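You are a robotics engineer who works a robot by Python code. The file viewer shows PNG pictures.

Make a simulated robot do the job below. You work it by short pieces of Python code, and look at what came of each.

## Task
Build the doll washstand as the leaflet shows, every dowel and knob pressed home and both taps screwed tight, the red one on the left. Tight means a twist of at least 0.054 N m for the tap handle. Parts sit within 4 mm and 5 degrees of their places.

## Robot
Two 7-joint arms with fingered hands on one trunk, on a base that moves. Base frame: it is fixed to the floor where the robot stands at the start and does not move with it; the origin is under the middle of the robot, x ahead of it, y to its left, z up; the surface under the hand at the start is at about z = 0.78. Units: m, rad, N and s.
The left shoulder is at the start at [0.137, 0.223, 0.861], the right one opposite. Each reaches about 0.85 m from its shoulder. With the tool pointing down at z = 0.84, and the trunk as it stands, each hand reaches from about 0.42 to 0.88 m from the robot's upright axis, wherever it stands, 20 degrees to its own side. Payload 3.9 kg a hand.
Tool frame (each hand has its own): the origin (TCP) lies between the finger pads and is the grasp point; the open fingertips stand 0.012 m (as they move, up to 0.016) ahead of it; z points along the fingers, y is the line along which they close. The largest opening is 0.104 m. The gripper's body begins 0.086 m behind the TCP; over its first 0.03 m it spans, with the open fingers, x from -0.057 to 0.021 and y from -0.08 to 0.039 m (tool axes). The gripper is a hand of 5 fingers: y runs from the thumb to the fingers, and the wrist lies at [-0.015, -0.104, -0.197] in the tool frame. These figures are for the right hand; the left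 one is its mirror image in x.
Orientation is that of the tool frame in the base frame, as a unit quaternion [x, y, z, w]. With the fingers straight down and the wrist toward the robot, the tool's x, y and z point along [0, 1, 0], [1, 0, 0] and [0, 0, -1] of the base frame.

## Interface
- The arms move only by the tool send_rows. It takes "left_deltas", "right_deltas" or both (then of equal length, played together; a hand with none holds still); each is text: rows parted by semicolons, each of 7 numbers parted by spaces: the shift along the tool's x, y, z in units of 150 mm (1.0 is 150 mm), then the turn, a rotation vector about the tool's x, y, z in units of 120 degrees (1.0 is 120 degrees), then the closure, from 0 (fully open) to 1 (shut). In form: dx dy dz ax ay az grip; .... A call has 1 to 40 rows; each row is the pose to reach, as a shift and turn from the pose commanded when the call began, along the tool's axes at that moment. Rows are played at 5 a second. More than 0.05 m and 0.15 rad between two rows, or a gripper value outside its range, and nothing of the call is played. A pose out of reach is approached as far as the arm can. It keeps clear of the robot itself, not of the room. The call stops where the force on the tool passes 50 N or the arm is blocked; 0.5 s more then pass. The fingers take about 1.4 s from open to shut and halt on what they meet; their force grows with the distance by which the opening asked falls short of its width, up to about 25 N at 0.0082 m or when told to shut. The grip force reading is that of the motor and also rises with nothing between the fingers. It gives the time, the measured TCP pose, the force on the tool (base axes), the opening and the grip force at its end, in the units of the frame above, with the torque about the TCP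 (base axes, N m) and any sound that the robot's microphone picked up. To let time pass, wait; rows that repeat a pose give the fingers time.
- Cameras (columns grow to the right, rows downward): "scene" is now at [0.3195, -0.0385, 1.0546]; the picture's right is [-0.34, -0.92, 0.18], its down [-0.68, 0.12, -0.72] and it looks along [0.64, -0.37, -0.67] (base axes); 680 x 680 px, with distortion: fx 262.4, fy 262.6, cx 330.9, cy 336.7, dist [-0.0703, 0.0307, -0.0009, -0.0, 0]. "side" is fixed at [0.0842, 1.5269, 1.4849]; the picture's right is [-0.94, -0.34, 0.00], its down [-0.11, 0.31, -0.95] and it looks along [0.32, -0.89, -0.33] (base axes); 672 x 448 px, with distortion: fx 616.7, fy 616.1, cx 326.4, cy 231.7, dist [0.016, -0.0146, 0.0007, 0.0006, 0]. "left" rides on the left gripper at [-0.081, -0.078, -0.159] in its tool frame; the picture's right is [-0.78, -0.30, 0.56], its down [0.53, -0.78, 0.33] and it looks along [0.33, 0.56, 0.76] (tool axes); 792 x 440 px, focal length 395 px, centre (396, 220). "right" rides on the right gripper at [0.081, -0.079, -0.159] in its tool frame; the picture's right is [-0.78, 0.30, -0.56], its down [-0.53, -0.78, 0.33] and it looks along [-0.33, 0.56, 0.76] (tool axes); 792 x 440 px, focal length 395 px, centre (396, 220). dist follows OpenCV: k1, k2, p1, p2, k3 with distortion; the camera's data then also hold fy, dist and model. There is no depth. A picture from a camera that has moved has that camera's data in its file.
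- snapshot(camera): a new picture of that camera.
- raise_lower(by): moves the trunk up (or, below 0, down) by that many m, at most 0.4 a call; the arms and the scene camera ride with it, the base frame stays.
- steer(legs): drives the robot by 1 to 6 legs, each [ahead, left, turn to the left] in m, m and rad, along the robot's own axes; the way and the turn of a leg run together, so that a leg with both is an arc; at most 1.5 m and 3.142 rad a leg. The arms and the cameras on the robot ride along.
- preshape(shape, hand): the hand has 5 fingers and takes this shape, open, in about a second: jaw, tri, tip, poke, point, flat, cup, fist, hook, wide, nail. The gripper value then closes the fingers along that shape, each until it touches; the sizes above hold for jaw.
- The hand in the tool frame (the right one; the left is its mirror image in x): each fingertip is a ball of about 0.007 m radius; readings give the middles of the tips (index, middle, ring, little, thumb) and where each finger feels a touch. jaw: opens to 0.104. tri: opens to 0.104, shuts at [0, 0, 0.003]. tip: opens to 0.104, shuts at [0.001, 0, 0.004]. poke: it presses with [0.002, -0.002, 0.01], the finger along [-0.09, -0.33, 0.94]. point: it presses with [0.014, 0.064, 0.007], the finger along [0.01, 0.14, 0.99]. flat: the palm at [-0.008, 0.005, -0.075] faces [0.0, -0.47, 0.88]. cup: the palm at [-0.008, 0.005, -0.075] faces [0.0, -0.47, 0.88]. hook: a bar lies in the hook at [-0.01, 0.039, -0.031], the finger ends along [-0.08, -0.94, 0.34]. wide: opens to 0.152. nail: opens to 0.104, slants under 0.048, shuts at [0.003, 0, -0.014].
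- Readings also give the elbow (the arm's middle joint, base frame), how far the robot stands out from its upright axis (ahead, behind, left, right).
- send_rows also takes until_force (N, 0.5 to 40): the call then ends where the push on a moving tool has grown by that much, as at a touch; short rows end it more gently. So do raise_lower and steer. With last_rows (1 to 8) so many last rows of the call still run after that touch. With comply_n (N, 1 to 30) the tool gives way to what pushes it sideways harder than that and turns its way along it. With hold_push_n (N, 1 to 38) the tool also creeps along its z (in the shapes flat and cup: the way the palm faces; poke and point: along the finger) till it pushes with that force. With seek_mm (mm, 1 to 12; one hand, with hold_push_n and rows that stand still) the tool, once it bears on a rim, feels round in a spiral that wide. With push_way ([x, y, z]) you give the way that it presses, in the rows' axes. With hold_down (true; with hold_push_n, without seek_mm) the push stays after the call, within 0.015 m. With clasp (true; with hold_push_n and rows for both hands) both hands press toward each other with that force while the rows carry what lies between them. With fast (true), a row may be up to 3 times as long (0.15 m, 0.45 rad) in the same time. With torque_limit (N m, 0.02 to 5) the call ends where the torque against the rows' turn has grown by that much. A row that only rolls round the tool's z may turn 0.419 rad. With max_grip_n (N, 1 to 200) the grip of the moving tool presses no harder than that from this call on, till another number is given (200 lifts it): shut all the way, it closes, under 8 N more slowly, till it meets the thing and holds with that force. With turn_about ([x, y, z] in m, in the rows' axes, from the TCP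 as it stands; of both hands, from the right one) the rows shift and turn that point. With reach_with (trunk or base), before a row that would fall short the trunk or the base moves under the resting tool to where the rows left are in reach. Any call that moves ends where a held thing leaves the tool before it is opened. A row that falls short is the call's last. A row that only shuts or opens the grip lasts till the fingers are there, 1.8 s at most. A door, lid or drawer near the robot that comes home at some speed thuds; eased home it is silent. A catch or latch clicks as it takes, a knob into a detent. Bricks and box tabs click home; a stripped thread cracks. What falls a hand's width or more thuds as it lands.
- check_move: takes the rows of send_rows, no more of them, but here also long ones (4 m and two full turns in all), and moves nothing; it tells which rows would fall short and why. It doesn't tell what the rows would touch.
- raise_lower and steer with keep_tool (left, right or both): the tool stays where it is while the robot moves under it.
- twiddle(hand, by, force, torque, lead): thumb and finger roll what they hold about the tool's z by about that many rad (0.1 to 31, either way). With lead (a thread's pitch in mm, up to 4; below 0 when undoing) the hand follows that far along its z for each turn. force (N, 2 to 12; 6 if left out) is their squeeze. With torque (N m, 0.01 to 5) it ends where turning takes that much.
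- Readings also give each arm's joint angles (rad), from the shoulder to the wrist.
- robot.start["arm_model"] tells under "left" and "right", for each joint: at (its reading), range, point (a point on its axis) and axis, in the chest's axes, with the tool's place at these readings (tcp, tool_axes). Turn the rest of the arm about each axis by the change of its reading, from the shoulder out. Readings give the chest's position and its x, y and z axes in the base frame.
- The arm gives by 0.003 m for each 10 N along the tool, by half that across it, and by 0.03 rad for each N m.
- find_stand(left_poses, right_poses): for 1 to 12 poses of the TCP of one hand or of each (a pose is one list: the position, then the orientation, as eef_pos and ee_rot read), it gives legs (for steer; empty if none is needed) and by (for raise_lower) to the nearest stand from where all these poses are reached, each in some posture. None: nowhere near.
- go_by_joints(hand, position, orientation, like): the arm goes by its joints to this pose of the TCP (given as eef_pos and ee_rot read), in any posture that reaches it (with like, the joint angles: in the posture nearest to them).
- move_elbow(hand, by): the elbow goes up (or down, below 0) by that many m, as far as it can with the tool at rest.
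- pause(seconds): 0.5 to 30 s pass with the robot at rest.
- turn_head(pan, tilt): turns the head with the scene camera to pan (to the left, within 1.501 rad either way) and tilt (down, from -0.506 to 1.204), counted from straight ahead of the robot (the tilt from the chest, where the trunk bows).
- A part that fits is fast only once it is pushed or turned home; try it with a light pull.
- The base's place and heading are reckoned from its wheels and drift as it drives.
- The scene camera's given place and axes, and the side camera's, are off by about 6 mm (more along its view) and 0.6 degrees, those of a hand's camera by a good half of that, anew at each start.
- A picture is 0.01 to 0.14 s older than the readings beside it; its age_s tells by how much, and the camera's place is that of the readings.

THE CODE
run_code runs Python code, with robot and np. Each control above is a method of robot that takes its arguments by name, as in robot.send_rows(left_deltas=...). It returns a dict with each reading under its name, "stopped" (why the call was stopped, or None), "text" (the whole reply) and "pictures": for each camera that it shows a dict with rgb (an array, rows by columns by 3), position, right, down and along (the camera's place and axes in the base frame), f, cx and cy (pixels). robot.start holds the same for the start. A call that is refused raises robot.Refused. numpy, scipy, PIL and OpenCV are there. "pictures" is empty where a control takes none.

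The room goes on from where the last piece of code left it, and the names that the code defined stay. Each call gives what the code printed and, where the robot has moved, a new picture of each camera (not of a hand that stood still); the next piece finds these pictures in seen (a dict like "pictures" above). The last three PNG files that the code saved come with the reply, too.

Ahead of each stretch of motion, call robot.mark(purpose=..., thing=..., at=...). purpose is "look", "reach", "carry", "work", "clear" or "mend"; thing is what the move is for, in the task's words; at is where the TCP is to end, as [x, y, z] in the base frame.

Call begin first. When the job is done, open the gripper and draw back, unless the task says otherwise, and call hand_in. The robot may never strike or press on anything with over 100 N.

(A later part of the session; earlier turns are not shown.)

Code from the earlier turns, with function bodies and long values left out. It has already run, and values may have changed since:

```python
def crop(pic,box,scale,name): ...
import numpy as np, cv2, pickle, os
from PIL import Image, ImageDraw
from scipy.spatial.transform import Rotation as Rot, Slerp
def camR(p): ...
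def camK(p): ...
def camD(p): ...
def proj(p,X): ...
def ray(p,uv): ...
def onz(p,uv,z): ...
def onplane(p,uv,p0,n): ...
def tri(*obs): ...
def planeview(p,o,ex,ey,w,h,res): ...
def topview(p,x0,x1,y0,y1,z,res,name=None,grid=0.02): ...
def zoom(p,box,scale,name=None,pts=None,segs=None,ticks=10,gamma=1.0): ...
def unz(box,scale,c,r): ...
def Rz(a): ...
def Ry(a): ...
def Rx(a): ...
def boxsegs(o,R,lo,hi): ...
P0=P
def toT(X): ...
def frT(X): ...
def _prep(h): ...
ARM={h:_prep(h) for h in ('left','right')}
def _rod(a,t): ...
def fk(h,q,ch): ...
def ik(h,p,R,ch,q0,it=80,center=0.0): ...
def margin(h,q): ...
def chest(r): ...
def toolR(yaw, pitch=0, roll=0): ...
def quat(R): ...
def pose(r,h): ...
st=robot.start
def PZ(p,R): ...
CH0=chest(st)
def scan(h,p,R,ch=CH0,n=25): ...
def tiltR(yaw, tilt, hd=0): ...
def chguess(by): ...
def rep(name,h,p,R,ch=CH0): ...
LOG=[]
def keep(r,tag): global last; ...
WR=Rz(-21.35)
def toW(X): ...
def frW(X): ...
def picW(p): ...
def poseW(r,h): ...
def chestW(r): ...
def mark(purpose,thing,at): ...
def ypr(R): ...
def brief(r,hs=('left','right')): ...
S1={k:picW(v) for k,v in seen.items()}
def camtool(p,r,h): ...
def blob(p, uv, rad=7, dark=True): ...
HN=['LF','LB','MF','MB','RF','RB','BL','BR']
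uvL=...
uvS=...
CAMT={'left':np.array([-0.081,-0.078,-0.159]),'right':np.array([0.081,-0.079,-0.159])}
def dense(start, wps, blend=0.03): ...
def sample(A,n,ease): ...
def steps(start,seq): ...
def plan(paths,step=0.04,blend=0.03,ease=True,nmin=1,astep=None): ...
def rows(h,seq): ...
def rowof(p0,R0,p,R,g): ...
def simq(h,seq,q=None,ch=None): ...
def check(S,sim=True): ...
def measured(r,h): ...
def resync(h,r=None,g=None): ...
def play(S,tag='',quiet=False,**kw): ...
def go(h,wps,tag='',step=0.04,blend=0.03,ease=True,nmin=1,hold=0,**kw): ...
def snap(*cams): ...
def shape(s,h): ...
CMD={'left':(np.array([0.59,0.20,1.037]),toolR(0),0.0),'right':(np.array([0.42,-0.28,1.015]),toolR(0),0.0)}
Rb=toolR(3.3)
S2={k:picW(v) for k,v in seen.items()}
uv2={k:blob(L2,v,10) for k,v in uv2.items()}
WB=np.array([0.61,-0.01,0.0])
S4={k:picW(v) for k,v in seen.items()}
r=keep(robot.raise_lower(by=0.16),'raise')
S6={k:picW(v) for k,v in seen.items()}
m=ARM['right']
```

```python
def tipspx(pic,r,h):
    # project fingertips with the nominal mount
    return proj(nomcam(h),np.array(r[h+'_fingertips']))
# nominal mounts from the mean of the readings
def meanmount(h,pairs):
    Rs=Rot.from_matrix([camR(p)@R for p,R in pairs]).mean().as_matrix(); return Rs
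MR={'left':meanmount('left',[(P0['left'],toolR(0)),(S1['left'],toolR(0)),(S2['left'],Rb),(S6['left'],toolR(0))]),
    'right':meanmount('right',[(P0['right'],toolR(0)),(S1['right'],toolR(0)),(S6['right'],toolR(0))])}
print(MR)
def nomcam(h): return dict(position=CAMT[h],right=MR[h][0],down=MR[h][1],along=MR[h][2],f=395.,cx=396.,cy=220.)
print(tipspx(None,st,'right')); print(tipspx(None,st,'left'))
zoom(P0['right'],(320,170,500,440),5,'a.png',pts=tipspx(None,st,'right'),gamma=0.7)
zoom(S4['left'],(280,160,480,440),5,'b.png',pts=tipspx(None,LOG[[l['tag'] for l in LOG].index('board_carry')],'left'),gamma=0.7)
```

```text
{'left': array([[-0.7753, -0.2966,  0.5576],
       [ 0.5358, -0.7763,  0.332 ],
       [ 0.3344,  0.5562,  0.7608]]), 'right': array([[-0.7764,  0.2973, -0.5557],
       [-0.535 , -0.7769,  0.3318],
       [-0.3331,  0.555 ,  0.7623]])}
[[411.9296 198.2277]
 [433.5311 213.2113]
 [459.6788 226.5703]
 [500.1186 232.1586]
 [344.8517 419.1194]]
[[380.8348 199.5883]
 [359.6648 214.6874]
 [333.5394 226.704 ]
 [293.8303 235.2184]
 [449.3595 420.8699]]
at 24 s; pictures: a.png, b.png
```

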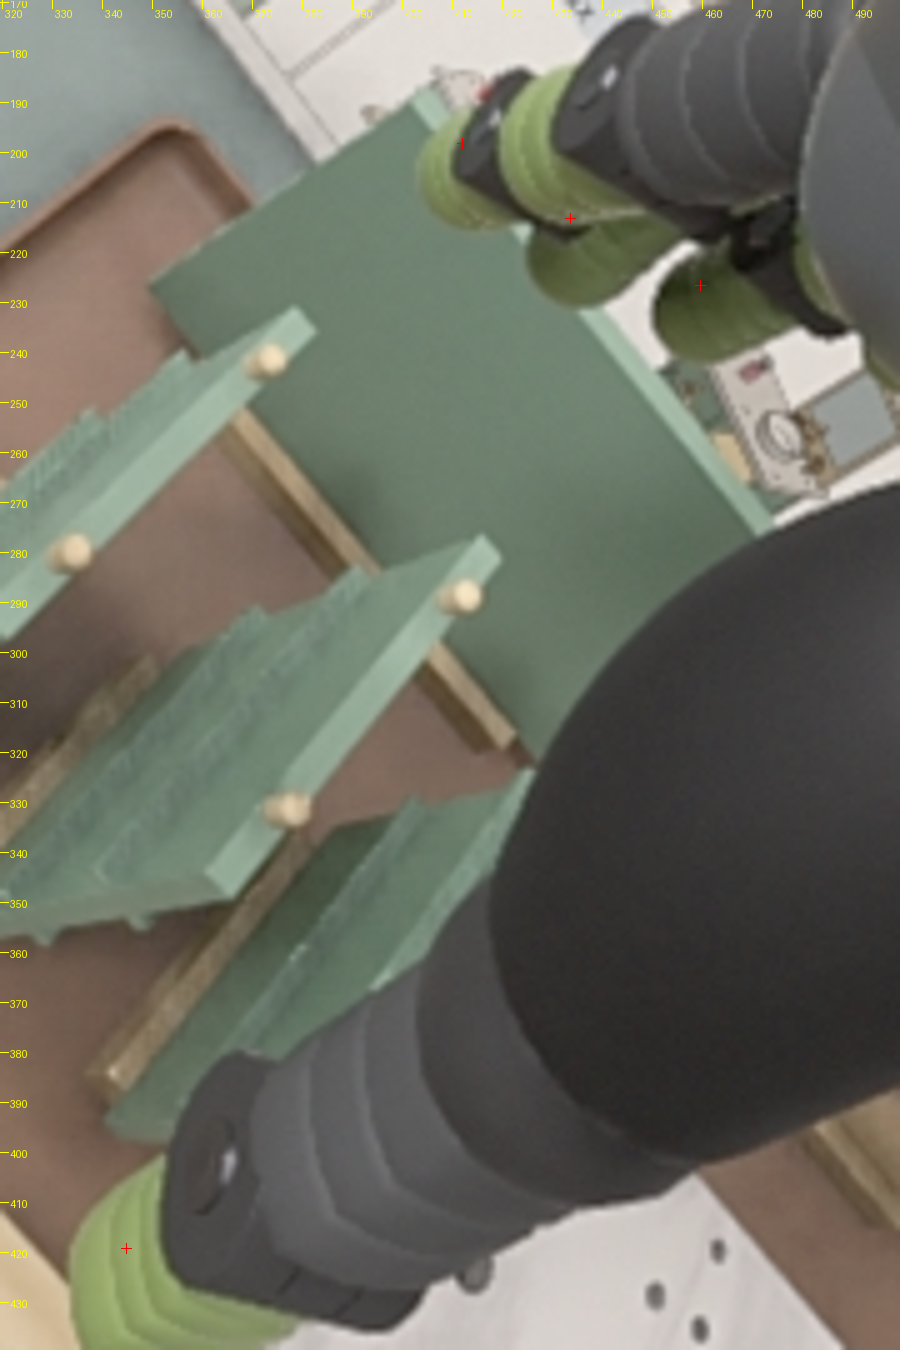

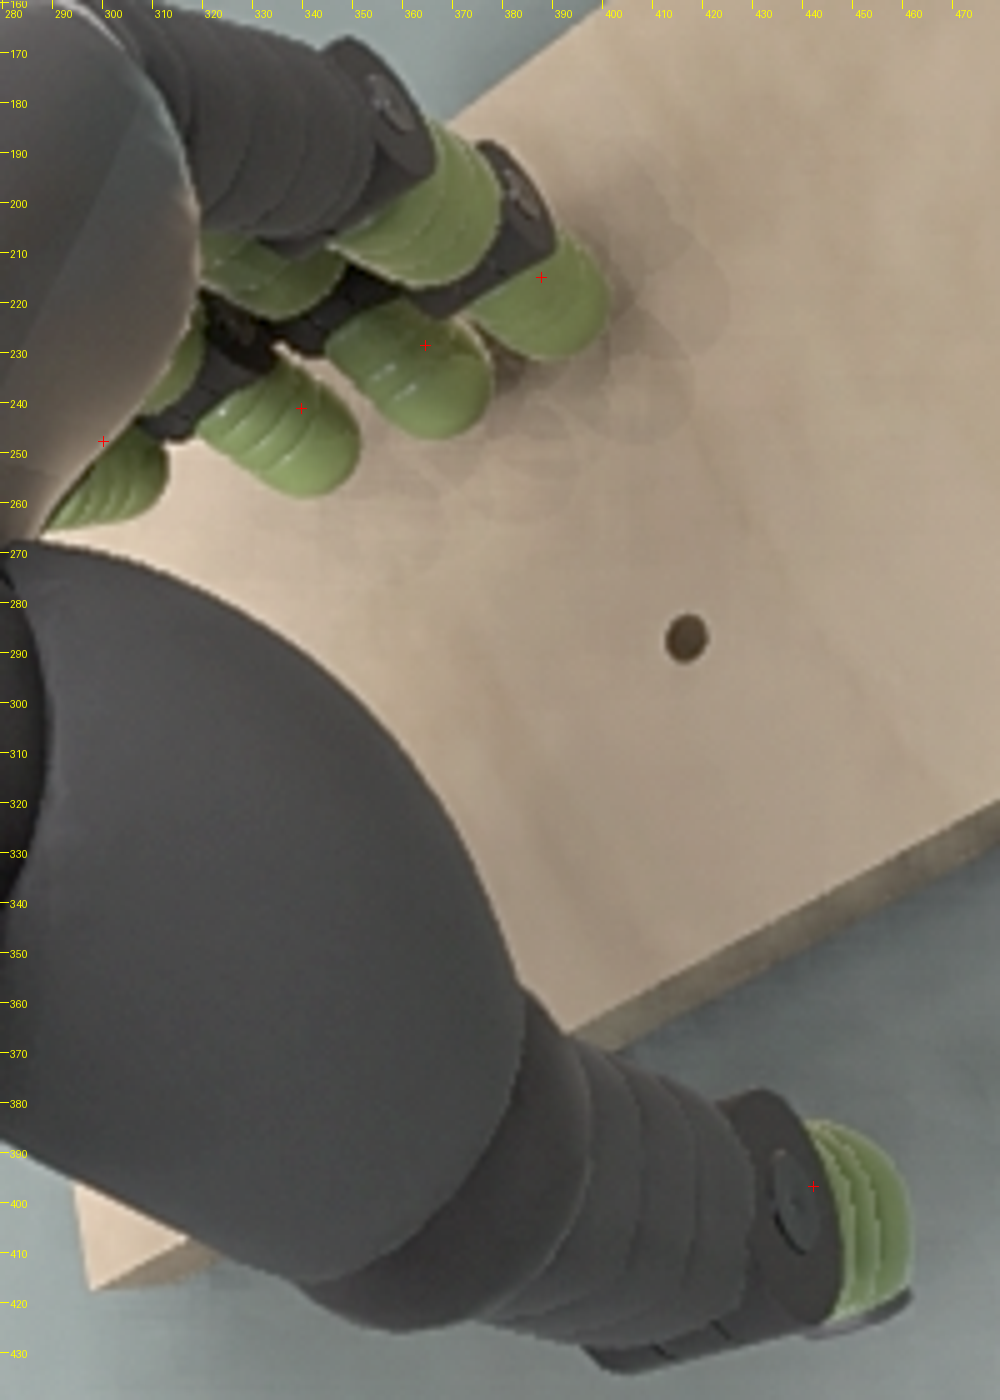

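```python
b1=(235,125); R1=S1['right']; R6=S6['right']; C1=S1['scene']
u1=lambda c,r: unz(b1,6,c,r); c1=lambda c,r: unz((490,275),7,c,r)
print('u1 dowel far',tri((R1,u1(584,428)),(C1,c1(750,305))))
print('u1 dowel near',tri((R1,u1(434,737)),(C1,c1(1125,578))))
print('u1 top far L',tri((R1,u1(589,352)),(C1,c1(614,274))))
print('u1 top near L',tri((R1,u1(350,840)),(C1,c1(1195,725))))
print('u1 top near R',tri((R1,u1(388,860)),(C1,c1(1253,722))))
print('u1 bot near L',tri((R1,u1(103,1014)),(C1,c1(530,1192))))
print('u2 dowel far',tri((R1,u1(892,625)),(C1,c1(1145,300))))
print('u2 bot near L',tri((R1,u1(389,1157)),(C1,c1(880,1190))))
print('back top L',tri((R1,u1(645,52)),(C1,c1(298,90))))
print('back bot L',tri((R1,u1(386,343)),(C1,c1(30,560))))
L6=S6['left']
uv6=dict(zip(HN,[blob(L6,v,8) for v in [(449,411),(426,354),(531,368),(500,310),(627,318),(584,260),(443,320),(539,260)]]))
for k in HN: print(k,onz(L6,uv6[k],0.791))
# parking pose search for the left hand
def camat(h,p,R): return dict(position=p+R@CAMT[h],right=R@MR[h][0],down=R@MR[h][1],along=R@MR[h][2],f=395.,cx=396.,cy=220.)
H6=np.array([onz(L6,uv6[k],0.794) for k in HN]); T=np.r_[H6,H6+[0,0,0.04]]
best=[]
for x in (0.52,0.56,0.60):
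  for y in (0.20,0.23):
    for z in (0.86,0.89):
      for yaw in (-30,-45,-60,-75):
        for pit in (0,15,30):
            c=camat('left',np.array([x,y,z]),toolR(yaw,pit)); uv=proj(c,T)
            mg=min(uv[:,0].min()-450,785-uv[:,0].max(),uv[:,1].min()-8,432-uv[:,1].max())
            d=H6.mean(0)-c['position']
            if mg>0: best.append((np.linalg.norm(d),np.degrees(np.arcsin(-d[2]/np.linalg.norm(d))),mg,x,y,z,yaw,pit))
for b in sorted(best)[:12]: print(np.round(b,2))
```

```text
u1 dowel far (array([ 0.5195, -0.2558,  0.9091]), [1.68494168932433, 1.5558939170093735])
u1 dowel near (array([ 0.4688, -0.2572,  0.909 ]), [1.2122177822279114, 1.4160350446390073])
u1 top far L (array([ 0.5352, -0.2528,  0.9026]), [1.8963429524496158, 1.6645000802230339])
u1 top near L (array([ 0.454 , -0.2555,  0.9019]), [0.3702462843568794, 0.4678129961518784])
u1 top near R (array([ 0.454 , -0.2607,  0.9025]), [0.40983645398133484, 0.5335512679795655])
u1 bot near L (array([ 0.4559, -0.257 ,  0.7855]), [0.45805451021283317, 0.48661801909117886])
u2 dowel far (array([ 0.5204, -0.3081,  0.9093]), [1.298252414102521, 1.3889403373130687])
u2 bot near L (array([ 0.4561, -0.3094,  0.7871]), [0.03138109491371988, 0.03852056358796377])
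back top L (array([ 0.5893, -0.2391,  0.9003]), [2.4545777371947186, 1.8935101837508106])
back bot L (array([ 0.5918, -0.2407,  0.7868]), [1.2363388581611403, 0.9949637674258883])
LF [0.5806 0.0698 0.791 ]
LB [0.6307 0.0721 0.791 ]
MF [ 0.5843 -0.0084  0.791 ]
MB [ 0.6343 -0.0061  0.791 ]
RF [ 0.5879 -0.0866  0.791 ]
RB [ 0.6381 -0.0842  0.791 ]
BL [0.651  0.0449 0.791 ]
BR [ 0.6558 -0.0553  0.791 ]
[  0.35  27.83   1.97   0.6    0.2    0.86 -45.    30.  ]
[  0.37  32.12  17.95   0.56   0.2    0.89 -30.    30.  ]
[  0.37  31.97  35.64   0.6    0.2    0.89 -45.    30.  ]
[  0.37  26.08   5.94   0.6    0.2    0.86 -60.    30.  ]
[  0.37  26.07  15.88   0.56   0.2    0.86 -45.    30.  ]
[  0.39  30.05  25.97   0.6    0.2    0.89 -60.    30.  ]
[  0.39  30.04  35.12   0.56   0.2    0.89 -45.    30.  ]
[  0.39  30.03  14.54   0.6    0.23   0.89 -45.    30.  ]
[  0.39  29.76  31.91   0.52   0.2    0.89 -30.    30.  ]
[  0.4   24.59   5.05   0.56   0.23   0.86 -45.    30.  ]
[  0.4   24.4   16.88   0.6    0.23   0.86 -60.    30.  ]
[  0.41  28.41   7.68   0.52   0.23   0.89 -30.    30.  ]
at 24 s; pictures: none, as the robot has not moved
```

```python
CH=chestW(last)
hp=np.array([0.492,-0.255,0.985]); hR=toolR(91.6)
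o=scan('right',hp,hR,CH,n=30)
for m_,q,e,w in o[:12]: print('%.2f'%m_,np.round(q,2),np.round(e,2))
q0=np.array(last['right_joint angles'])
qt,e,pts=ik('right',hp,hR,CH,[1.7,0.6,-1.5,1.5,1.7,-1.3,-0.7]); print(qt,e,pts[3])
for t in np.linspace(0,1,11):
    p,R,pts,_=fk('right',q0+(qt-q0)*t,CH); print(np.round(p,3),np.round(R[:,2],2),np.round(pts[3],2),np.round(pts[5],2))
print(robot.find_stand(right_poses=[PZ(frW([0.609,0.071,0.91]),WR@toolR(92.7))])['text'])
```

```text
0.55 [ 2.04  0.98 -1.65  1.49  2.3  -1.45 -1.06] [ 0.24 -0.49  1.12]
0.45 [ 2.21  0.96 -1.9   1.49  2.41 -1.38 -1.13] [ 0.24 -0.48  1.15]
0.36 [ 2.4   0.9  -2.21  1.49 -0.56  1.3   1.89] [ 0.23 -0.47  1.18]
0.34 [-0.81  2.21  1.06  1.49  2.51 -1.33 -1.2 ] [ 0.23 -0.48  1.17]
0.33 [-0.79  2.22  1.02  1.49  2.53 -1.32 -1.22] [ 0.23 -0.48  1.17]
0.32 [ 1.61  0.92 -0.99  1.49  2.01 -1.69 -0.91] [ 0.27 -0.48  1.04]
0.32 [-0.78  2.22  1.    1.49  2.54 -1.31 -1.22] [ 0.23 -0.48  1.18]
0.31 [-0.77  2.23  0.98  1.49  2.56 -1.31 -1.23] [ 0.23 -0.47  1.18]
0.30 [-0.76  2.23  0.96  1.49  2.56 -1.3  -1.24] [ 0.23 -0.47  1.18]
0.29 [-0.86  2.2   1.13  1.49  2.47 -1.35 -1.17] [ 0.23 -0.48  1.16]
0.27 [-0.73  2.25  0.92  1.49  2.59 -1.29 -1.26] [ 0.23 -0.47  1.19]
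0.27 [-0.89  2.19  1.17  1.49  2.45 -1.36 -1.16] [ 0.23 -0.48  1.16]
[ 1.7966  0.967  -1.2829  1.4864  2.1387 -1.5732 -0.9705] 1.2367202808874568e-06 [ 0.2542 -0.4845  1.0787]
[ 0.418 -0.281  1.174] [-0.  0. -1.] [ 0.07 -0.46  1.29] [ 0.31 -0.3   1.37]
[ 0.404 -0.351  1.173] [ 0.01  0.06 -1.  ] [ 0.04 -0.49  1.26] [ 0.3  -0.38  1.37]
[ 0.391 -0.404  1.153] [ 0.01  0.13 -0.99] [ 0.02 -0.51  1.21] [ 0.28 -0.45  1.35]
[ 0.385 -0.437  1.121] [-0.    0.2  -0.98] [ 0.02 -0.53  1.17] [ 0.28 -0.5   1.31]
[ 0.388 -0.449  1.084] [-0.02  0.25 -0.97] [ 0.03 -0.55  1.12] [ 0.29 -0.54  1.27]
[ 0.401 -0.441  1.047] [-0.05  0.29 -0.96] [ 0.05 -0.55  1.09] [ 0.32 -0.55  1.22]
[ 0.42  -0.417  1.018] [-0.08  0.29 -0.95] [ 0.09 -0.55  1.06] [ 0.36 -0.55  1.19]
[ 0.442 -0.38   0.997] [-0.1   0.26 -0.96] [ 0.13 -0.54  1.04] [ 0.4  -0.52  1.17]
[ 0.462 -0.338  0.985] [-0.09  0.2  -0.98] [ 0.17 -0.53  1.04] [ 0.45 -0.48  1.16]
[ 0.479 -0.294  0.982] [-0.06  0.11 -0.99] [ 0.22 -0.51  1.05] [ 0.48 -0.42  1.17]
[ 0.492 -0.255  0.985] [ 0. -0. -1.] [ 0.25 -0.48  1.08] [ 0.51 -0.36  1.18]
legs: [[0.0, 0.0, 0.524]]
by: 0.0
at 24 s; pictures: scene, side
```

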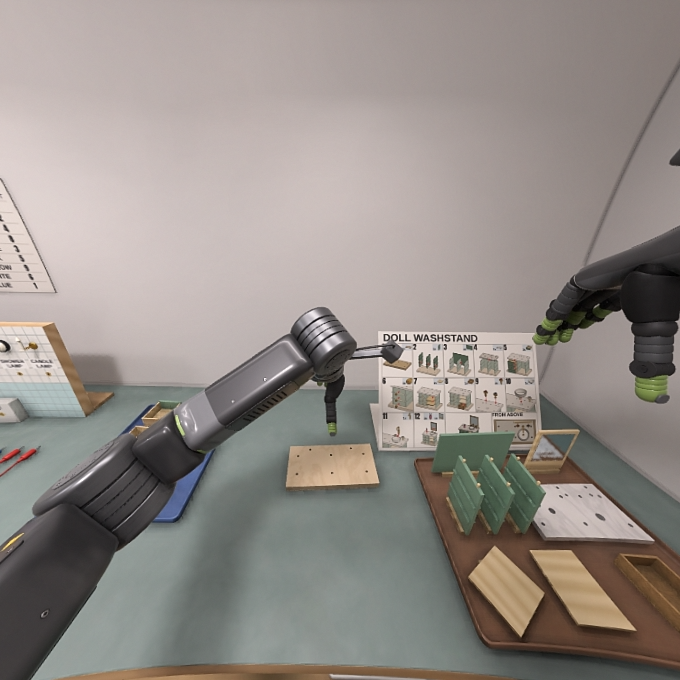

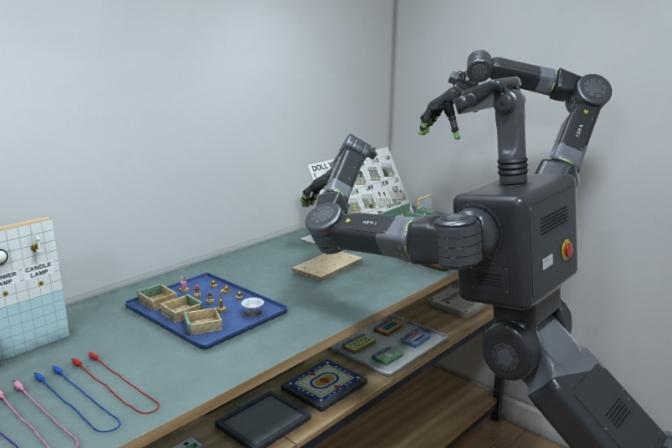

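```python
print(onz(S6['scene'],[(600,443),(660,490),(560,410)],0.78))
for tl in (8,12,15):
    print(tl,robot.find_stand(right_poses=[PZ(frW([0.609,0.071,0.92]),WR@tiltR(92.7,tl,2.7))])['text'].replace('\n',' '))
LP=np.array([0.59,0.215,0.89]); LR=toolR(-43,27)
S=plan({'left':[(np.array([0.60,0.12,0.95]),toolR(-20,12),0.5),(LP,LR,0.7)]})
if check(S):
    mark('clear','base board',LP)
    play(S,'left_park')
    mark('look','uprights',LP)
    r=keep(robot.turn_head(pan=-0.15,tilt=0.70),'head2')
    hR=tiltR(91.6,12,1.6); hp=np.array([0.482,-0.255,0.98])
    qt,e,pts=ik('right',hp,hR,chestW(last),[1.8,0.97,-1.4,1.5,2.1,-1.5,-0.9]); print(qt,e)
    mark('reach','first upright',hp)
    shape('tri','right')
    r=keep(robot.go_by_joints(hand='right',position=[float(x) for x in frW(hp)],orientation=[float(x) for x in quat(WR@hR)],like=[float(x) for x in qt]),'r_branch')
    CMD['right']=(hp,hR,0.0); brief(r)
```

```text
[[ 0.6757 -0.7128  0.78  ]
 [ 0.5529 -0.709   0.78  ]
 [ 0.8077 -0.7164  0.78  ]]
8 legs: [[0.0, 0.0, 0.262]] by: -0.1
12 legs: [[0.0, 0.0, 0.262]] by: 0.0
15 legs: [[0.0, 0.0, 0.262]] by: 0.0
left 10 rows; sim err 0.0001 margin 0.31 elbow zmin 0.94 q end [ 1.    0.99 -0.71  1.75  1.5  -0.75 -0.29] elb [0.21 0.49 0.94]
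every row is in reach
t=27.0 stopped=None
  left [0.59   0.2162 0.8918] yaw -43.00 z [ 0.3381 -0.3108 -0.8883] F [-0.7 -0.2 -0.2] M [0.01 0.   0.01] open 0.0457 gf 0.2 
     q [1.045, 1.021, -0.777, 1.763, 1.518, -0.709, -0.276] elb [0.206 0.493 0.957]
  | left joints allow a turn about the tool's z of: [2.793, -2.967]
  meas-cmd left [-0.   1.2  1.8] [-0.11 -0.36  0.09]
[ 1.8142  1.1097 -1.3163  1.7059  2.0892 -1.3712 -1.0251] 0.00010394781419461116
right tri 0.1021 [[0.0077, 0.0572, 0.0032], [-0.0087, 0.0587, 0.0046], [-0.0251, -0.0074, -0.051], [-0.0362, -0.0093, -0.0552], [0.0001, -0.0589, 0.0023]]
t=33.0 stopped=None
  left [0.5897 0.2152 0.8913] yaw -43.00 z [ 0.3381 -0.3108 -0.8883] F [ 0.4  0.1 -0.2] M [ 0.03 -0.04 -0.06] open 0.0454 gf 0.0 
     q [1.045, 1.021, -0.777, 1.763, 1.518, -0.707, -0.276] elb [0.206 0.493 0.957]
  right [ 0.4819 -0.2551  0.9782] yaw 91.65 z [ 0.2025  0.0027 -0.9793] F [ 0.4  0.4 -0.2] M [-0.01 -0.04 -0.02] open 0.1021 gf 0.1 
     q [1.759, 1.107, -1.241, 1.719, 2.063, -1.396, -1.004] elb [ 0.218 -0.506  1.072]
at 33 s; pictures: scene, right, left, side
```

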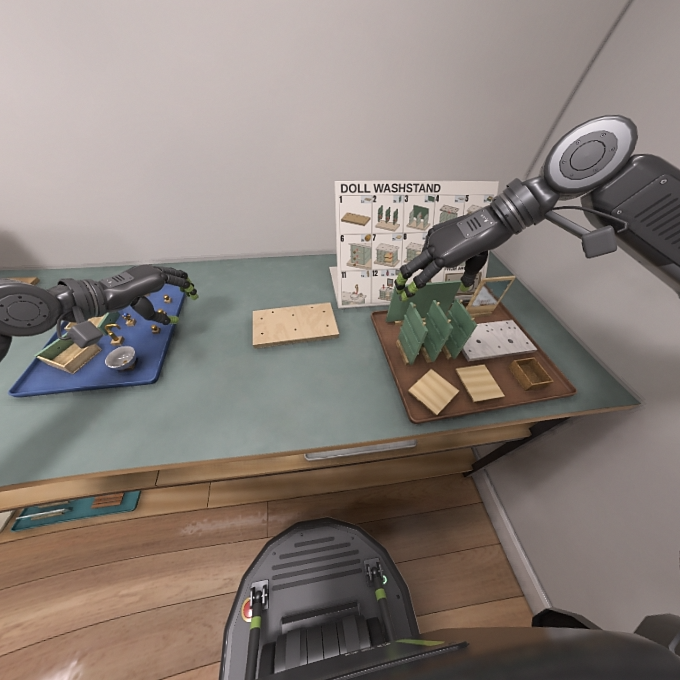

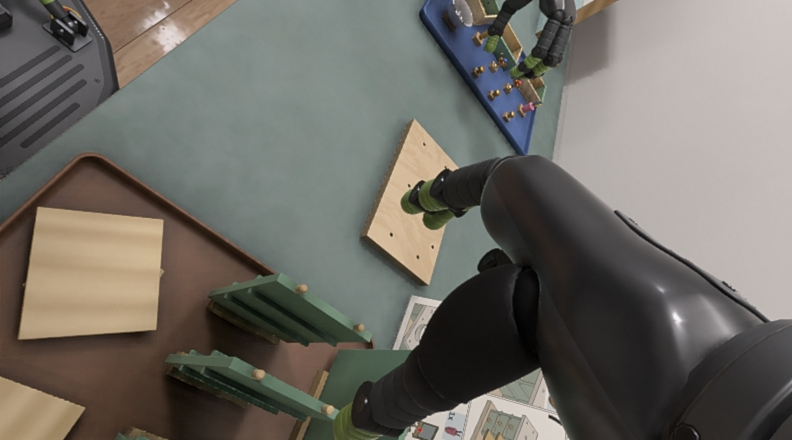

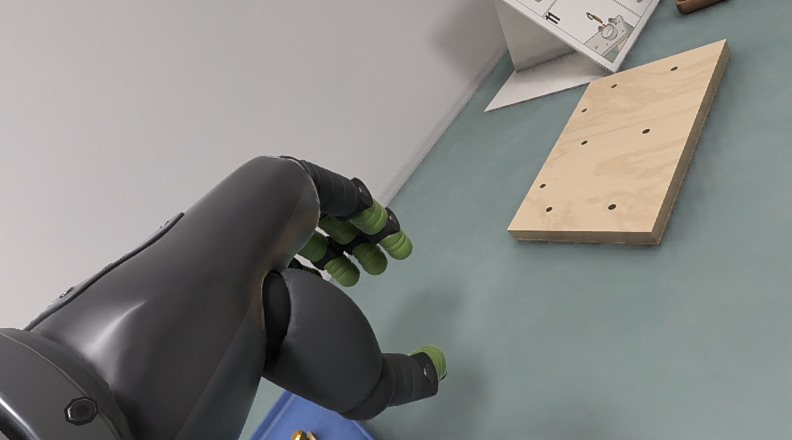

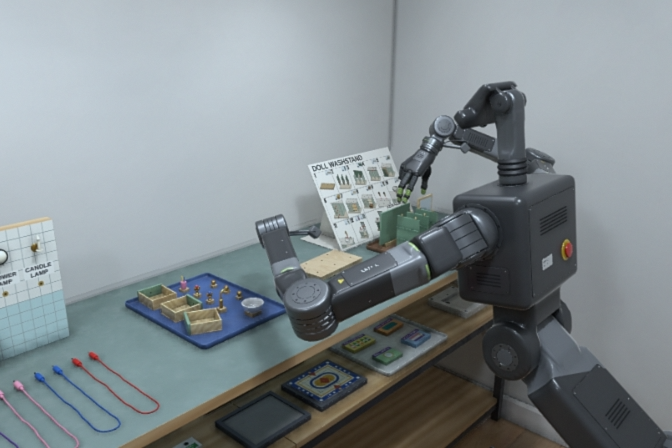

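```python
lib6=r'''
import itertools
PAR={}   # name -> dict(v, m, s)
def par(name,v,s,m=None):
    v=np.atleast_1d(np.array(v,float)); PAR[name]=dict(v=v.copy(),m=v.copy() if m is None else np.array(m,float),s=np.broadcast_to(np.array(s,float),v.shape).copy())
def V(n): return PAR[n]['v']
D2R=np.pi/180
def rv(v):
    t=np.sqrt(v[0]*v[0]+v[1]*v[1]+v[2]*v[2])
    return np.eye(3) if t<1e-12 else _rod(np.asarray(v)/t,t)
PICS={}
def addpic(name,pic,cam,tool=None,sp=0.0008,sr=0.12):
    d=dict(pic); d['cam']=cam
    if cam in MR:
        Rc=camR(pic).T@MR[cam]; cands=[(pic['position']-Rc@CAMT[cam],Rc)]+list(tool or [])
        d['tp']=np.mean([c[0] for c in cands],0); d['tR']=Rot.from_matrix([c[1] for c in cands]).mean().as_matrix()
    else: d['tp']=np.array(pic['position']); d['tR']=camR(pic).T; sp*=1.5
    d['f32']=cv2.GaussianBlur(pic['rgb'].astype(np.float32),(0,0),0.5)
    PICS[name]=d; par('pic:'+name,np.zeros(6),[sp]*3+[sr*D2R]*3); return name
def toolof(name):
    d=PICS[name]; v=V('pic:'+name); return d['tp']+v[:3],rv(v[3:])@d['tR']
def camfrom(cam,p,R):
    m=V('mount:'+cam)
    if cam in MR: c=p+R@(CAMT[cam]+m[:3]); M=(R@rv(m[3:])@MR[cam].T).T
    else: c=p+R@m[:3]; M=(R@rv(m[3:])).T
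    return c,M
def cam(name):
    d=dict(PICS[name]); c,M=camfrom(d['cam'],*toolof(name)); d.update(position=c,right=M[0],down=M[1],along=M[2]); return d
def fproj(name,X):
    d=PICS[name]; c,M=camfrom(d['cam'],*toolof(name)); q=(X-c)@M.T
    x=q[...,0]/q[...,2]; y=q[...,1]/q[...,2]
    if 'dist' in d:
        k1,k2,p1,p2,k3=d['dist']; r2=x*x+y*y; g=1+k1*r2+k2*r2*r2
        x,y=x*g+2*p1*x*y+p2*(r2+2*x*x),y*g+p1*(r2+2*y*y)+2*p2*x*y
    return np.stack([d['f']*x+d['cx'],d.get('fy',d['f'])*y+d['cy']],-1)
OBJ={}; GEO={}
def addobj(name,geo,p,R,sp=0.02,sr=10,parent=None):
    # parent: None (world), another object, or 'tool' (the tool of the picture named in the call)
    OBJ[name]=dict(geo=geo,p=np.array(p,float),R=np.array(R,float),parent=parent)
    par('obj:'+name,np.zeros(6),np.r_[np.broadcast_to(sp,3),np.broadcast_to(sr,3)*D2R])
def olocal(name):
    o=OBJ[name]; v=V('obj:'+name); return o['p']+v[:3],rv(v[3:])@o['R']
def opose(name):
    p,R=olocal(name); pa=OBJ[name]['parent']
    if pa is None: return p,R
    pp,PR=toolof(pa[5:]) if pa.startswith('tool:') else opose(pa)
    return pp+PR@p,PR@R
def odeps(name):
    pa=OBJ[name]['parent']; d=['obj:'+name]
    if pa: d+=['pic:'+pa[5:]] if pa.startswith('tool:') else odeps(pa)
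    return d
def geom(name):
    g=OBJ[name]['geo']; return GEO[g](dict(zip(GN[g],V('geo:'+g))))
GN={}
def addgeo(g,fn,**kw):
    GEO[g]=fn; GN[g]=list(kw); par('geo:'+g,[v[0]/1000 for v in kw.values()],[v[1]/1000 for v in kw.values()])
def gp(g): return {k:round(float(v)*1000,2) for k,v in zip(GN[g],V('geo:'+g))}
_C=np.array(list(itertools.product((0,1),repeat=3))); _E=np.array([(i,j) for i in range(8) for j in range(i+1,8) if np.abs(_C[i]-_C[j]).sum()==1])
def oedges(name,cpos):
    # all edges (world) of the object: box edges, then the two outlines of each cylinder and its end rings
    g=geom(name); p,R=opose(name); out=[]
    for lo,hi in g.get('boxes',[]):
        C=np.where(_C==0,np.array(lo),np.array(hi)); out.append(C[_E])
    cl=R.T@(cpos-p)
    for a,b,r in g.get('cyls',[]):
        a=np.array(a,float);b=np.array(b,float); n=np.cross(b-a,a-cl); n/=np.linalg.norm(n)+1e-12
        out.append(np.array([[a+r*n,b+r*n],[a-r*n,b-r*n]]))
    for c,ax,r in g.get('rings',[]):
        ax=np.array(ax,float); e1=np.cross(ax,[0.3,0.5,0.81]); e1/=np.linalg.norm(e1); e2=np.cross(ax,e1); t=np.linspace(0,2*np.pi,25)
        Pn=np.array(c)+r*1.004*(np.cos(t)[:,None]*e1+np.sin(t)[:,None]*e2); out.append(np.stack([Pn[:-1],Pn[1:]],1))
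    for c,r in g.get('balls',[]):
        c=np.array(c,float); ax=(c-cl)/np.linalg.norm(c-cl); e1=np.cross(ax,[0.3,0.5,0.81]); e1/=np.linalg.norm(e1); e2=np.cross(ax,e1); t=np.linspace(0,2*np.pi,25)
        Pn=c+r*1.004*(np.cos(t)[:,None]*e1+np.sin(t)[:,None]*e2); out.append(np.stack([Pn[:-1],Pn[1:]],1))
    return np.concatenate(out)@R.T+p
def hidden(X,cpos,objs,eps=0.0004):
    hid=np.zeros(len(X),bool)
    for n in objs:
        g=geom(n); p,R=opose(n); x=(X-p)@R; c=R.T@(cpos-p); d=c-x; d=np.where(np.abs(d)<1e-12,1e-12,d)
        bx=list(g.get('boxes',[]))+list(g.get('occl',[]))
        for a,b,r in g.get('cyls',[]):
            a=np.array(a,float);b=np.array(b,float); w=0.65*r*(np.abs(b-a)<1e-6); bx.append((np.minimum(a,b)-w,np.maximum(a,b)+w))
        for lo,hi in bx:
            lo=np.array(lo)+eps*0.25; hi=np.array(hi)-eps*0.25
            t1=(lo-x)/d;t2=(hi-x)/d; tn=np.minimum(t1,t2).max(1); tf=np.maximum(t1,t2).min(1)
            hid|=(tf>np.maximum(tn,0))&(tn<1)
    return hid
OBS={}
def handmask(pn):
    d=PICS[pn]
    if 'mask' not in d:
        hsv=cv2.cvtColor(cv2.GaussianBlur(d['rgb'],(0,0),1),cv2.COLOR_RGB2HSV).astype(int); H,S_,V_=hsv[...,0],hsv[...,1],hsv[...,2]
        rgb=cv2.GaussianBlur(d['rgb'],(0,0),1).astype(int); ch=rgb.max(2)-rgb.min(2)
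        m=((ch<11)&(V_<105))|((H>30)&(H<52)&(S_>95))
        m=cv2.morphologyEx(m.astype(np.uint8),cv2.MORPH_OPEN,np.ones((7,7),np.uint8)); m=cv2.morphologyEx(m,cv2.MORPH_CLOSE,np.ones((9,9),np.uint8))
        d['mask']=cv2.dilate(m,np.ones((9,9),np.uint8))>0
    return d['mask']
def findedges(pn,on,occ=(),w=3.0,spacing=4,thr=5.0,sig=0.6,sel=None):
    d=PICS[pn]; cpos=cam(pn)['position']; E=oedges(on,cpos); uv=fproj(pn,E); Ls=np.linalg.norm(uv[:,1]-uv[:,0],axis=1)
    ei=[];tt=[]
    for i,L in enumerate(Ls):
        if not np.isfinite(L) or L>3000: continue
        n=max(1,int(L/spacing)); 
        if L<0.7: continue
        for t in (np.arange(n)+0.5)/n: ei.append(i);tt.append(t)
    ei=np.array(ei);tt=np.array(tt); X=E[ei,0]*(1-tt[:,None])+E[ei,1]*tt[:,None]
    x=fproj(pn,X); tg=fproj(pn,X+(E[ei,1]-E[ei,0])*0.01)-x; tg/=np.linalg.norm(tg,axis=1,keepdims=True); nr=np.c_[-tg[:,1],tg[:,0]]
    Hh,Ww=d['rgb'].shape[:2]
    ok=(x[:,0]>w+3)&(x[:,0]<Ww-w-4)&(x[:,1]>w+3)&(x[:,1]<Hh-w-4)&((X-cpos)@cam(pn)['along']>0.03)
    ok&=~hidden(X,cpos,[on]+[o for o in occ if o!=on])
    xi=np.clip(np.round(x).astype(int),0,[Ww-1,Hh-1]); ok&=~handmask(pn)[xi[:,1],xi[:,0]]
    if sel is not None:
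        p,R=opose(on); ok&=sel((X-p)@R)
    ei,tt,x,tg,nr=ei[ok],tt[ok],x[ok],tg[ok],nr[ok]
    if len(x)==0: OBS.pop((pn,on,'e'),None); return 0
    # room to the next visible parallel edge limits the search
    dx=x[None]-x[:,None]; dn=np.einsum('ijk,ik->ij',dx,nr); dt=np.abs(np.einsum('ijk,ik->ij',dx,tg))
    near=(dt<spacing*0.75)&(ei[None]!=ei[:,None])&(np.abs(tg@tg.T)>0.9)&(np.abs(dn)>0.35)
    room=np.where(near,np.abs(dn),99).min(1)
    s=np.arange(-w-1.5,w+1.51,0.25); pr=0
    for k in (-1.2,0,1.2):
        q=(x[:,None]+s[None,:,None]*nr[:,None]+k*tg[:,None]).astype(np.float32)
        pr=pr+cv2.remap(d['f32'],q[...,0],q[...,1],cv2.INTER_LINEAR)/3
    g=np.linalg.norm(pr[:,4:]-pr[:,:-4],axis=2); sg=s[2:-2]; off=np.full(len(x),np.nan); stv=np.zeros(len(x))
    for i in range(len(x)):
        if room[i]<2.0: continue
        wi=min(w,max(room[i]*0.5,1.0)) if w<=3 else w
        gi=g[i]; pk=np.where((gi[1:-1]>=gi[:-2])&(gi[1:-1]>gi[2:])&(np.abs(sg[1:-1])<=wi)&(gi[1:-1]>thr))[0]+1
        if len(pk)==0: continue
        j=pk[np.argmax(gi[pk]*np.exp(-0.5*(sg[pk]/wi)**2))]
        a=j;b=j
        while a>0 and gi[a-1]>0.6*gi[j] and gi[a-1]<=gi[a]+0.5: a-=1
        while b<len(gi)-1 and gi[b+1]>0.6*gi[j] and gi[b+1]<=gi[b]+0.5: b+=1
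        ww=gi[a:b+1]-0.6*gi[j]; off[i]=(ww*sg[a:b+1]).sum()/ww.sum(); stv[i]=gi[j]
    ok=np.isfinite(off)
    OBS[(pn,on,'e')]=dict(ei=ei[ok],tt=tt[ok],x=(x+off[:,None]*nr)[ok],n=nr[ok],sig=sig*np.sqrt(1+(12/stv[ok])**2))
    return int(ok.sum())
def findholes(pn,on,occ=(),w=0,sig=0.25,skip=()):
    g=geom(on); p,R=opose(on); c=cam(pn); idx=[];xs=[]
    for i,(h,r) in enumerate(g.get('holes',[])):
        if i in skip: continue
        X=p+R@np.array(h); x=fproj(pn,X); dist=(X-c['position'])@c['along']
        if dist<0.03: continue
        rp=r*c['f']/dist*1.15
        if not(rp+4<x[0]<c['rgb'].shape[1]-rp-5 and rp+4<x[1]<c['rgb'].shape[0]-rp-5): continue
        ring=X+np.array([[0,0,0],[1,0,0],[-1,0,0],[0,1,0],[0,-1,0]])@R.T*r*1.6+(c['position']-X)*0.002
        if hidden(ring,c['position'],[o for o in occ if o!=on]).any(): continue
        x0=x
        if w:
            x0=blob(c,x,rp+w+2)
            if x0 is None: continue
        b=blob(c,x0,rp*1.35+2.5)
        if b is None or np.linalg.norm(b-x)>w+2.5: continue
        t=np.linspace(0,6.28,16); rr=np.round(b+np.c_[np.cos(t),np.sin(t)]*(rp*1.35+2)).astype(int)
        try:
            vals=c['rgb'][rr[:,1],rr[:,0]].mean(1)
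            if vals.min()<0.72*np.median(vals): continue
        except IndexError: continue
        idx.append(i);xs.append(b)
    if idx: OBS[(pn,on,'h')]=dict(idx=np.array(idx),x=np.array(xs),sig=sig)
    else: OBS.pop((pn,on,'h'),None)
    return idx
def addpts(pn,on,local,uv,sig=0.6,key='p'):
    # local: function of the geometry parameters, or fixed points
    OBS[(pn,on,key)]=dict(local=local,x=np.array(uv,float).reshape(-1,2),sig=sig)
def resid(key):
    pn,on,k=key; o=OBS[key]
    if k=='e':
        if len(o['ei'])==0: return np.zeros(0)
        d=PICS[pn]; E=oedges(on,camfrom(d['cam'],*toolof(pn))[0]); t=o['tt'][:,None]
        return ((fproj(pn,E[o['ei'],0]*(1-t)+E[o['ei'],1]*t)-o['x'])*o['n']).sum(1)/o['sig']
    p,R=opose(on)
    if k=='h': X=np.array([h for h,r in geom(on)['holes']])[o['idx']]
    else:
        g=OBJ[on]['geo']; X=np.array(o['local'](dict(zip(GN[g],V('geo:'+g)))) if callable(o['local']) else o['local'],float).reshape(-1,3)
    return ((fproj(pn,X@R.T+p)-o['x'])/o['sig']).ravel()
def deps(key):
    pn,on,k=key; return list(dict.fromkeys(['pic:'+pn,'mount:'+PICS[pn]['cam'],'geo:'+OBJ[on]['geo']]+odeps(on)))
COV={}
def solve(keys=None,free=None,it=4,c=2.0,verbose=False):
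    keys=[k for k in (keys if keys is not None else OBS) if k in OBS]
    names=[n for n in dict.fromkeys(n for k in keys for n in deps(k)) if free is None or (free(n) if callable(free) else n in free)]
    ix={};N=0
    for n in names: ix[n]=N; N+=len(V(n))
    sc=np.concatenate([PAR[n]['s'] for n in names])
    for _ in range(it):
        H=np.eye(N); b=-np.concatenate([(V(n)-PAR[n]['m'])/PAR[n]['s'] for n in names])
        for k in keys:
            r0=resid(k)
            if len(r0)==0: continue
            wt=1/(1+(r0/c)**2); cols=[];J=[]
            for n in deps(k):
                if n not in ix: continue
                v=V(n)
                for j in range(len(v)):
                    if PAR[n]['s'][j]<2e-7: continue
                    v[j]+=1e-6; J.append((resid(k)-r0)/1e-6*sc[ix[n]+j]); v[j]-=1e-6; cols.append(ix[n]+j)
            if not cols: continue
            J=np.array(J).T; H[np.ix_(cols,cols)]+=J.T@(J*wt[:,None]); b[cols]-=J.T@(r0*wt)
        dx=np.linalg.solve(H,b)*sc
        for n in names: PAR[n]['v']+=dx[ix[n]:ix[n]+len(V(n))]
    Cv=np.linalg.inv(H)
    for n in names: COV[n]=np.sqrt(np.diag(Cv))[ix[n]:ix[n]+len(V(n))]*PAR[n]['s']
    if verbose:
        for k in keys:
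            r=resid(k)*(np.repeat(OBS[k]['sig'],1) if k[2]=='e' else OBS[k]['sig'])
            if len(r): print(k,len(r),'med %.2f px, >1px: %d'%(np.median(np.abs(r)),(np.abs(r)>1).sum()))
def show(pn,objs,box=None,scale=None,name='a.png',gamma=1.0,dots=True,margin_=15):
    c=cam(pn); segs=[];pts=[]
    for on in objs:
        E=oedges(on,c['position']); t=np.linspace(0,1,41)
        Ls=np.linalg.norm(E[:,1]-E[:,0],axis=1)
        for e,L in zip(E,Ls):
            t=np.linspace(0,1,max(2,int(L/0.002)))[:,None]; X=e[0]*(1-t)+e[1]*t; pts.append(X[~hidden(X,c['position'],objs)])
    pts=np.concatenate(pts); pts=pts[(pts-c['position'])@c['along']>0.03]; uv=fproj(pn,pts); Hh,Ww=c['rgb'].shape[:2]
    if box is None:
        u=uv[(uv[:,0]>0)&(uv[:,0]<Ww)&(uv[:,1]>0)&(uv[:,1]<Hh)]
        box=(max(0,int(u[:,0].min())-margin_),max(0,int(u[:,1].min())-margin_),min(Ww,int(u[:,0].max())+margin_),min(Hh,int(u[:,1].max())+margin_))
    scale=scale or min(1300/(box[2]-box[0]),1000/(box[3]-box[1]),12)
    im=zoom(c,box,scale,gamma=gamma,ticks=10 if scale>4.5 else 20); d=ImageDraw.Draw(im)
    f=lambda q:((q[0]-box[0]+0.5)*scale,(q[1]-box[1]+0.5)*scale)
    for q in uv: x,y=f(q); d.ellipse([x-1,y-1,x+1,y+1],fill=(255,0,255))
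    for on in objs:
        p,R=opose(on)
        for h,r in geom(on).get('holes',[]):
            x,y=f(fproj(pn,p+R@np.array(h))); d.line([x-5,y,x+5,y],fill=(255,0,0)); d.line([x,y-5,x,y+5],fill=(255,0,0))
    if name: im.save(name)
    print(name,'box',box,'scale %.3f'%scale); return im
def eul(R): return np.round(Rot.from_matrix(R).as_euler('xyz',degrees=True),2)
def oprint(n):
    p,R=opose(n); cv=COV.get('obj:'+n,np.zeros(6)); print(n,np.round(p*1000,1),'rpy',eul(R),'sd',np.round(cv[:3]*1000,2),np.round(cv[3:]/D2R,2))
def rel(a,b):
    pa,Ra=opose(a);pb,Rb_=opose(b); return Rb_.T@(pa-pb),Rb_.T@Ra
'''
open('lib6.py','w').write(lib6); exec(lib6)
for h in ('left','right'): par('mount:'+h,np.zeros(6),[0.003]*3+[0.35*D2R]*3)
par('mount:scene',np.zeros(6),[0.005,0.005,0.009]+[0.6*D2R]*3)
def g_board(g):
    hs=[((x*g['a'],y*g['s'],0),0.0028) for y in (1,0,-1) for x in (-1,1)]+[((g['xb'],y*g['yb'],0),0.0028) for y in (1,-1)]
    return dict(boxes=[((-g['df'],-g['w']/2,-g['t']),(g['db'],g['w']/2,0))],holes=hs)
addgeo('board',g_board,a=(25,0.5),s=(78,1),xb=(44,2),yb=(50,1),df=(56,2),db=(56,2),w=(202,3),t=(14,1.5))
def g_up(g):
    w,t,h=g['w']/2,g['t']/2,g['h']; r=t+g['r']
    B=[((-w,-t,0),(w,t,h))]
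    for z in (g['z1'],g['z2']):
        B+=[((-g['rl'],t,z-g['rt']),(g['rl'],r,z)),((-g['rl'],-r,z-g['rt']),(g['rl'],-t,z))]
    C=[((s*g['a'],0,h),(s*g['a'],0,h+g['dl']),g['rd']) for s in (-1,1)]+[((s*g['a'],0,0),(s*g['a'],0,-g['dl']),g['rd']) for s in (-1,1)]
    return dict(boxes=B,cyls=C)
addgeo('up',g_up,w=(81,2),t=(6,1),h=(114,3),r=(4,1.5),z1=(38,3),z2=(76,3),rt=(3,1),rl=(38,2),a=(25,0.5),dl=(6,0.01),rd=(2.5,0.5))
S7={k:picW(v) for k,v in seen.items()}
byt=lambda t:[l for l in LOG if l['tag']==t][-1]
addpic('L1',S1['left'],'left',[poseW(byt('head1'),'left')]); addpic('R1',S1['right'],'right',[poseW(byt('head1'),'right')]); addpic('C1',S1['scene'],'scene')
addpic('L2',S2['left'],'left',[poseW(byt('board_hover'),'left')]); addpic('L4',S4['left'],'left',[poseW(byt('board_carry'),'left')])
addpic('L6',S6['left'],'left',[poseW(byt('raise'),'left')]); addpic('R6',S6['right'],'right',[poseW(byt('raise'),'right')]); addpic('C6',S6['scene'],'scene')
addpic('L7',S7['left'],'left',[poseW(last,'left'),CMD['left'][:2]]); addpic('R7',S7['right'],'right',[poseW(last,'right'),CMD['right'][:2]]); addpic('C7',S7['scene'],'scene')
addobj('board0','board',[0.779,0.006,0.7935],Rz(3.3),[0.01,0.01,0.001],[0.03,0.03,3])
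addobj('board','board',[0.611,-0.007,0.7935],Rz(2.7),[0.01,0.01,0.001],[0.03,0.03,3])
hl=lambda idx:(lambda g:[g_board(g)['holes'][i][0] for i in idx])
addpts('L1','board0',hl(range(8)),uvL,0.3); addpts('C1','board0',hl(range(8)),uvS,0.4)
addpts('L2','board0',hl([2,3,4,5,6,7]),list(uv2.values()),0.3)
addpts('L6','board',hl(range(8)),[uv6[k] for k in HN],0.3)
L7=S7['left']; addpts('L7','board',hl(range(8)),[blob(L7,v,7) for v in [(612,207),(549,209),(646,131),(584,143),(674,68),(614,86),(543,186),(585,110)]],0.3)
R7=S7['right']; addpts('R7','board',hl([0,4,5]),[blob(R7,v,5) for v in [(424,143),(391,234),(418,257)]],0.3)
addpts('R6','board',hl([0,2,3,4,5,6,7]),[blob(R6,v,5) for v in [(26,93),(97,131),(122,105),(160,166),(182,140),(92,73),(169,116)]],0.3)
solve(it=8,c=5,verbose=True)
for n in ('left','right','scene'): print(n,V('mount:'+n)[:3]*1000,V('mount:'+n)[3:]/D2R,COV['mount:'+n][:3]*1000)
oprint('board0');oprint('board'); print(gp('board'))
```

```text
('L1', 'board0', 'p') 16 med 0.02 px, >1px: 0
('C1', 'board0', 'p') 16 med 0.08 px, >1px: 0
('L2', 'board0', 'p') 12 med 0.03 px, >1px: 0
('L6', 'board', 'p') 16 med 0.03 px, >1px: 0
('L7', 'board', 'p') 16 med 0.05 px, >1px: 0
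('R7', 'board', 'p') 6 med 0.08 px, >1px: 0
('R6', 'board', 'p') 14 med 0.01 px, >1px: 0
left [-1.5292  1.6224 -0.0635] [-0.1948  0.0053  0.0937] [1.2425 1.189  1.1063]
right [ 2.7723 -0.356  -0.9741] [-0.04    0.3177 -0.0133] [1.8624 1.6266 1.7856]
scene [ 2.1697 -0.5999  4.7831] [-0.3721  0.3443 -0.2527] [3.3659 3.2207 3.0391]
board0 [778.7   3.7 793.8] rpy [ 0.   -0.    3.05] sd [1.17 1.22 0.79] [0.03 0.03 0.18]
board [612.1  -9.  793.2] rpy [0.   0.   2.57] sd [0.91 1.03 0.75] [0.03 0.03 0.16]
{'a': 24.99, 's': 77.93, 'xb': 44.0, 'yb': 49.95, 'df': 56.0, 'db': 56.0, 'w': 202.0, 't': 14.0}
at 33 s; pictures: none, as the robot has not moved
```

```python
def g_back(g):
    w,t,h=g['w']/2,g['t']/2,g['h']
    return dict(boxes=[((-t,-w,0),(t,w,h))],cyls=[((0,s*g['a'],0),(0,s*g['a'],-g['dl']),g['rd']) for s in (-1,1)])
addgeo('back',g_back,w=(162,4),t=(6,1),h=(114,3),a=(50,0.01),dl=(6,0.01),rd=(2.5,0.01))
addobj('u1','up',[0.496,-0.254,0.79],Rz(1.6),0.01,[1.5,1.5,3]); addobj('u2','up',[0.497,-0.306,0.79],Rz(1.6),0.01,[1.5,1.5,3]); addobj('u3','up',[0.498,-0.358,0.79],Rz(1.6),0.01,[1.5,1.5,3])
addobj('bk','back',[0.596,-0.318,0.79],Rz(1.6),0.01,[1.5,1.5,3])
cor=lambda *L:(lambda g:[(sx*g['w']/2,sy*g['t']/2,sz*g['h']) for sx,sy,sz in L])
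corb=lambda *L:(lambda g:[(sx*g['t']/2,sy*g['w']/2,sz*g['h']) for sx,sy,sz in L])
addpts('R1','u1',cor((1,1,1),(-1,1,1),(-1,-1,1),(-1,1,0)),[u1(589,352),u1(350,840),u1(388,860),u1(103,1014)],1.0)
addpts('R1','u2',cor((1,1,1),(-1,1,1),(-1,-1,1),(-1,1,0)),[u1(885,545),u1(700,1032),u1(735,1052),u1(389,1157)],1.0)
addpts('R1','u3',cor((1,1,1),(-1,1,1),(-1,-1,1),(-1,1,0)),[u1(1154,720),u1(1012,1205),u1(1045,1222),u1(655,1290)],1.0)
addpts('C1','u1',cor((1,1,1),(-1,1,1),(-1,-1,1),(-1,1,0)),[c1(614,274),c1(1195,725),c1(1253,722),c1(530,1192)],1.0)
addpts('C1','u2',cor((1,1,1),(-1,1,0)),[c1(975,272),c1(880,1190)],1.0)
addpts('C1','u3',cor((-1,1,0)),[c1(1255,1195)],1.0)
addpts('R1','bk',corb((-1,1,1),(-1,1,0),(1,1,1),(-1,-1,0)),[u1(645,52),u1(386,343),u1(662,28),u1(1050,770)],1.0)
addpts('C1','bk',corb((-1,1,1),(-1,1,0),(-1,-1,1)),[c1(298,90),c1(30,560),c1(1285,80)],1.0)
solve(it=5,c=5)
show('R7',['u1','u2','u3','bk'],name='a.png'); show('R1',['u1','u2','u3','bk'],name='b.png'); show('C1',['u1','u2','u3','bk'],name='c.png')
print(gp('up'),gp('back'))
for n in ('u1','u2','u3','bk'): oprint(n)
```

```text
a.png box (98, 260, 440, 440) scale 3.801
b.png box (236, 113, 486, 356) scale 4.115
c.png box (476, 268, 680, 460) scale 5.208
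{'w': 80.59, 't': 5.63, 'h': 111.79, 'r': 4.0, 'z1': 38.0, 'z2': 76.0, 'rt': 3.0, 'rl': 38.0, 'a': 25.0, 'dl': 6.0, 'rd': 2.5} {'w': 161.27, 't': 5.9, 'h': 110.68, 'a': 50.0, 'dl': 6.0, 'rd': 2.5}
u1 [ 493.9 -253.5  790.5] rpy [-0.15 -0.24  1.46] sd [1.77 1.58 2.88] [0.51 0.41 0.62]
u2 [ 494.5 -305.8  790.8] rpy [-0.27 -0.1   1.42] sd [1.81 1.94 2.88] [0.6  0.44 0.79]
u3 [ 495.7 -358.8  790.5] rpy [-0.58 -0.18  1.29] sd [1.9  2.38 3.19] [0.67 0.54 0.9 ]
bk [ 591.6 -316.9  790.5] rpy [-0.2  -0.52  0.68] sd [2.33 1.79 2.67] [0.48 0.67 0.59]
at 33 s; pictures: a.png, b.png, c.png
```

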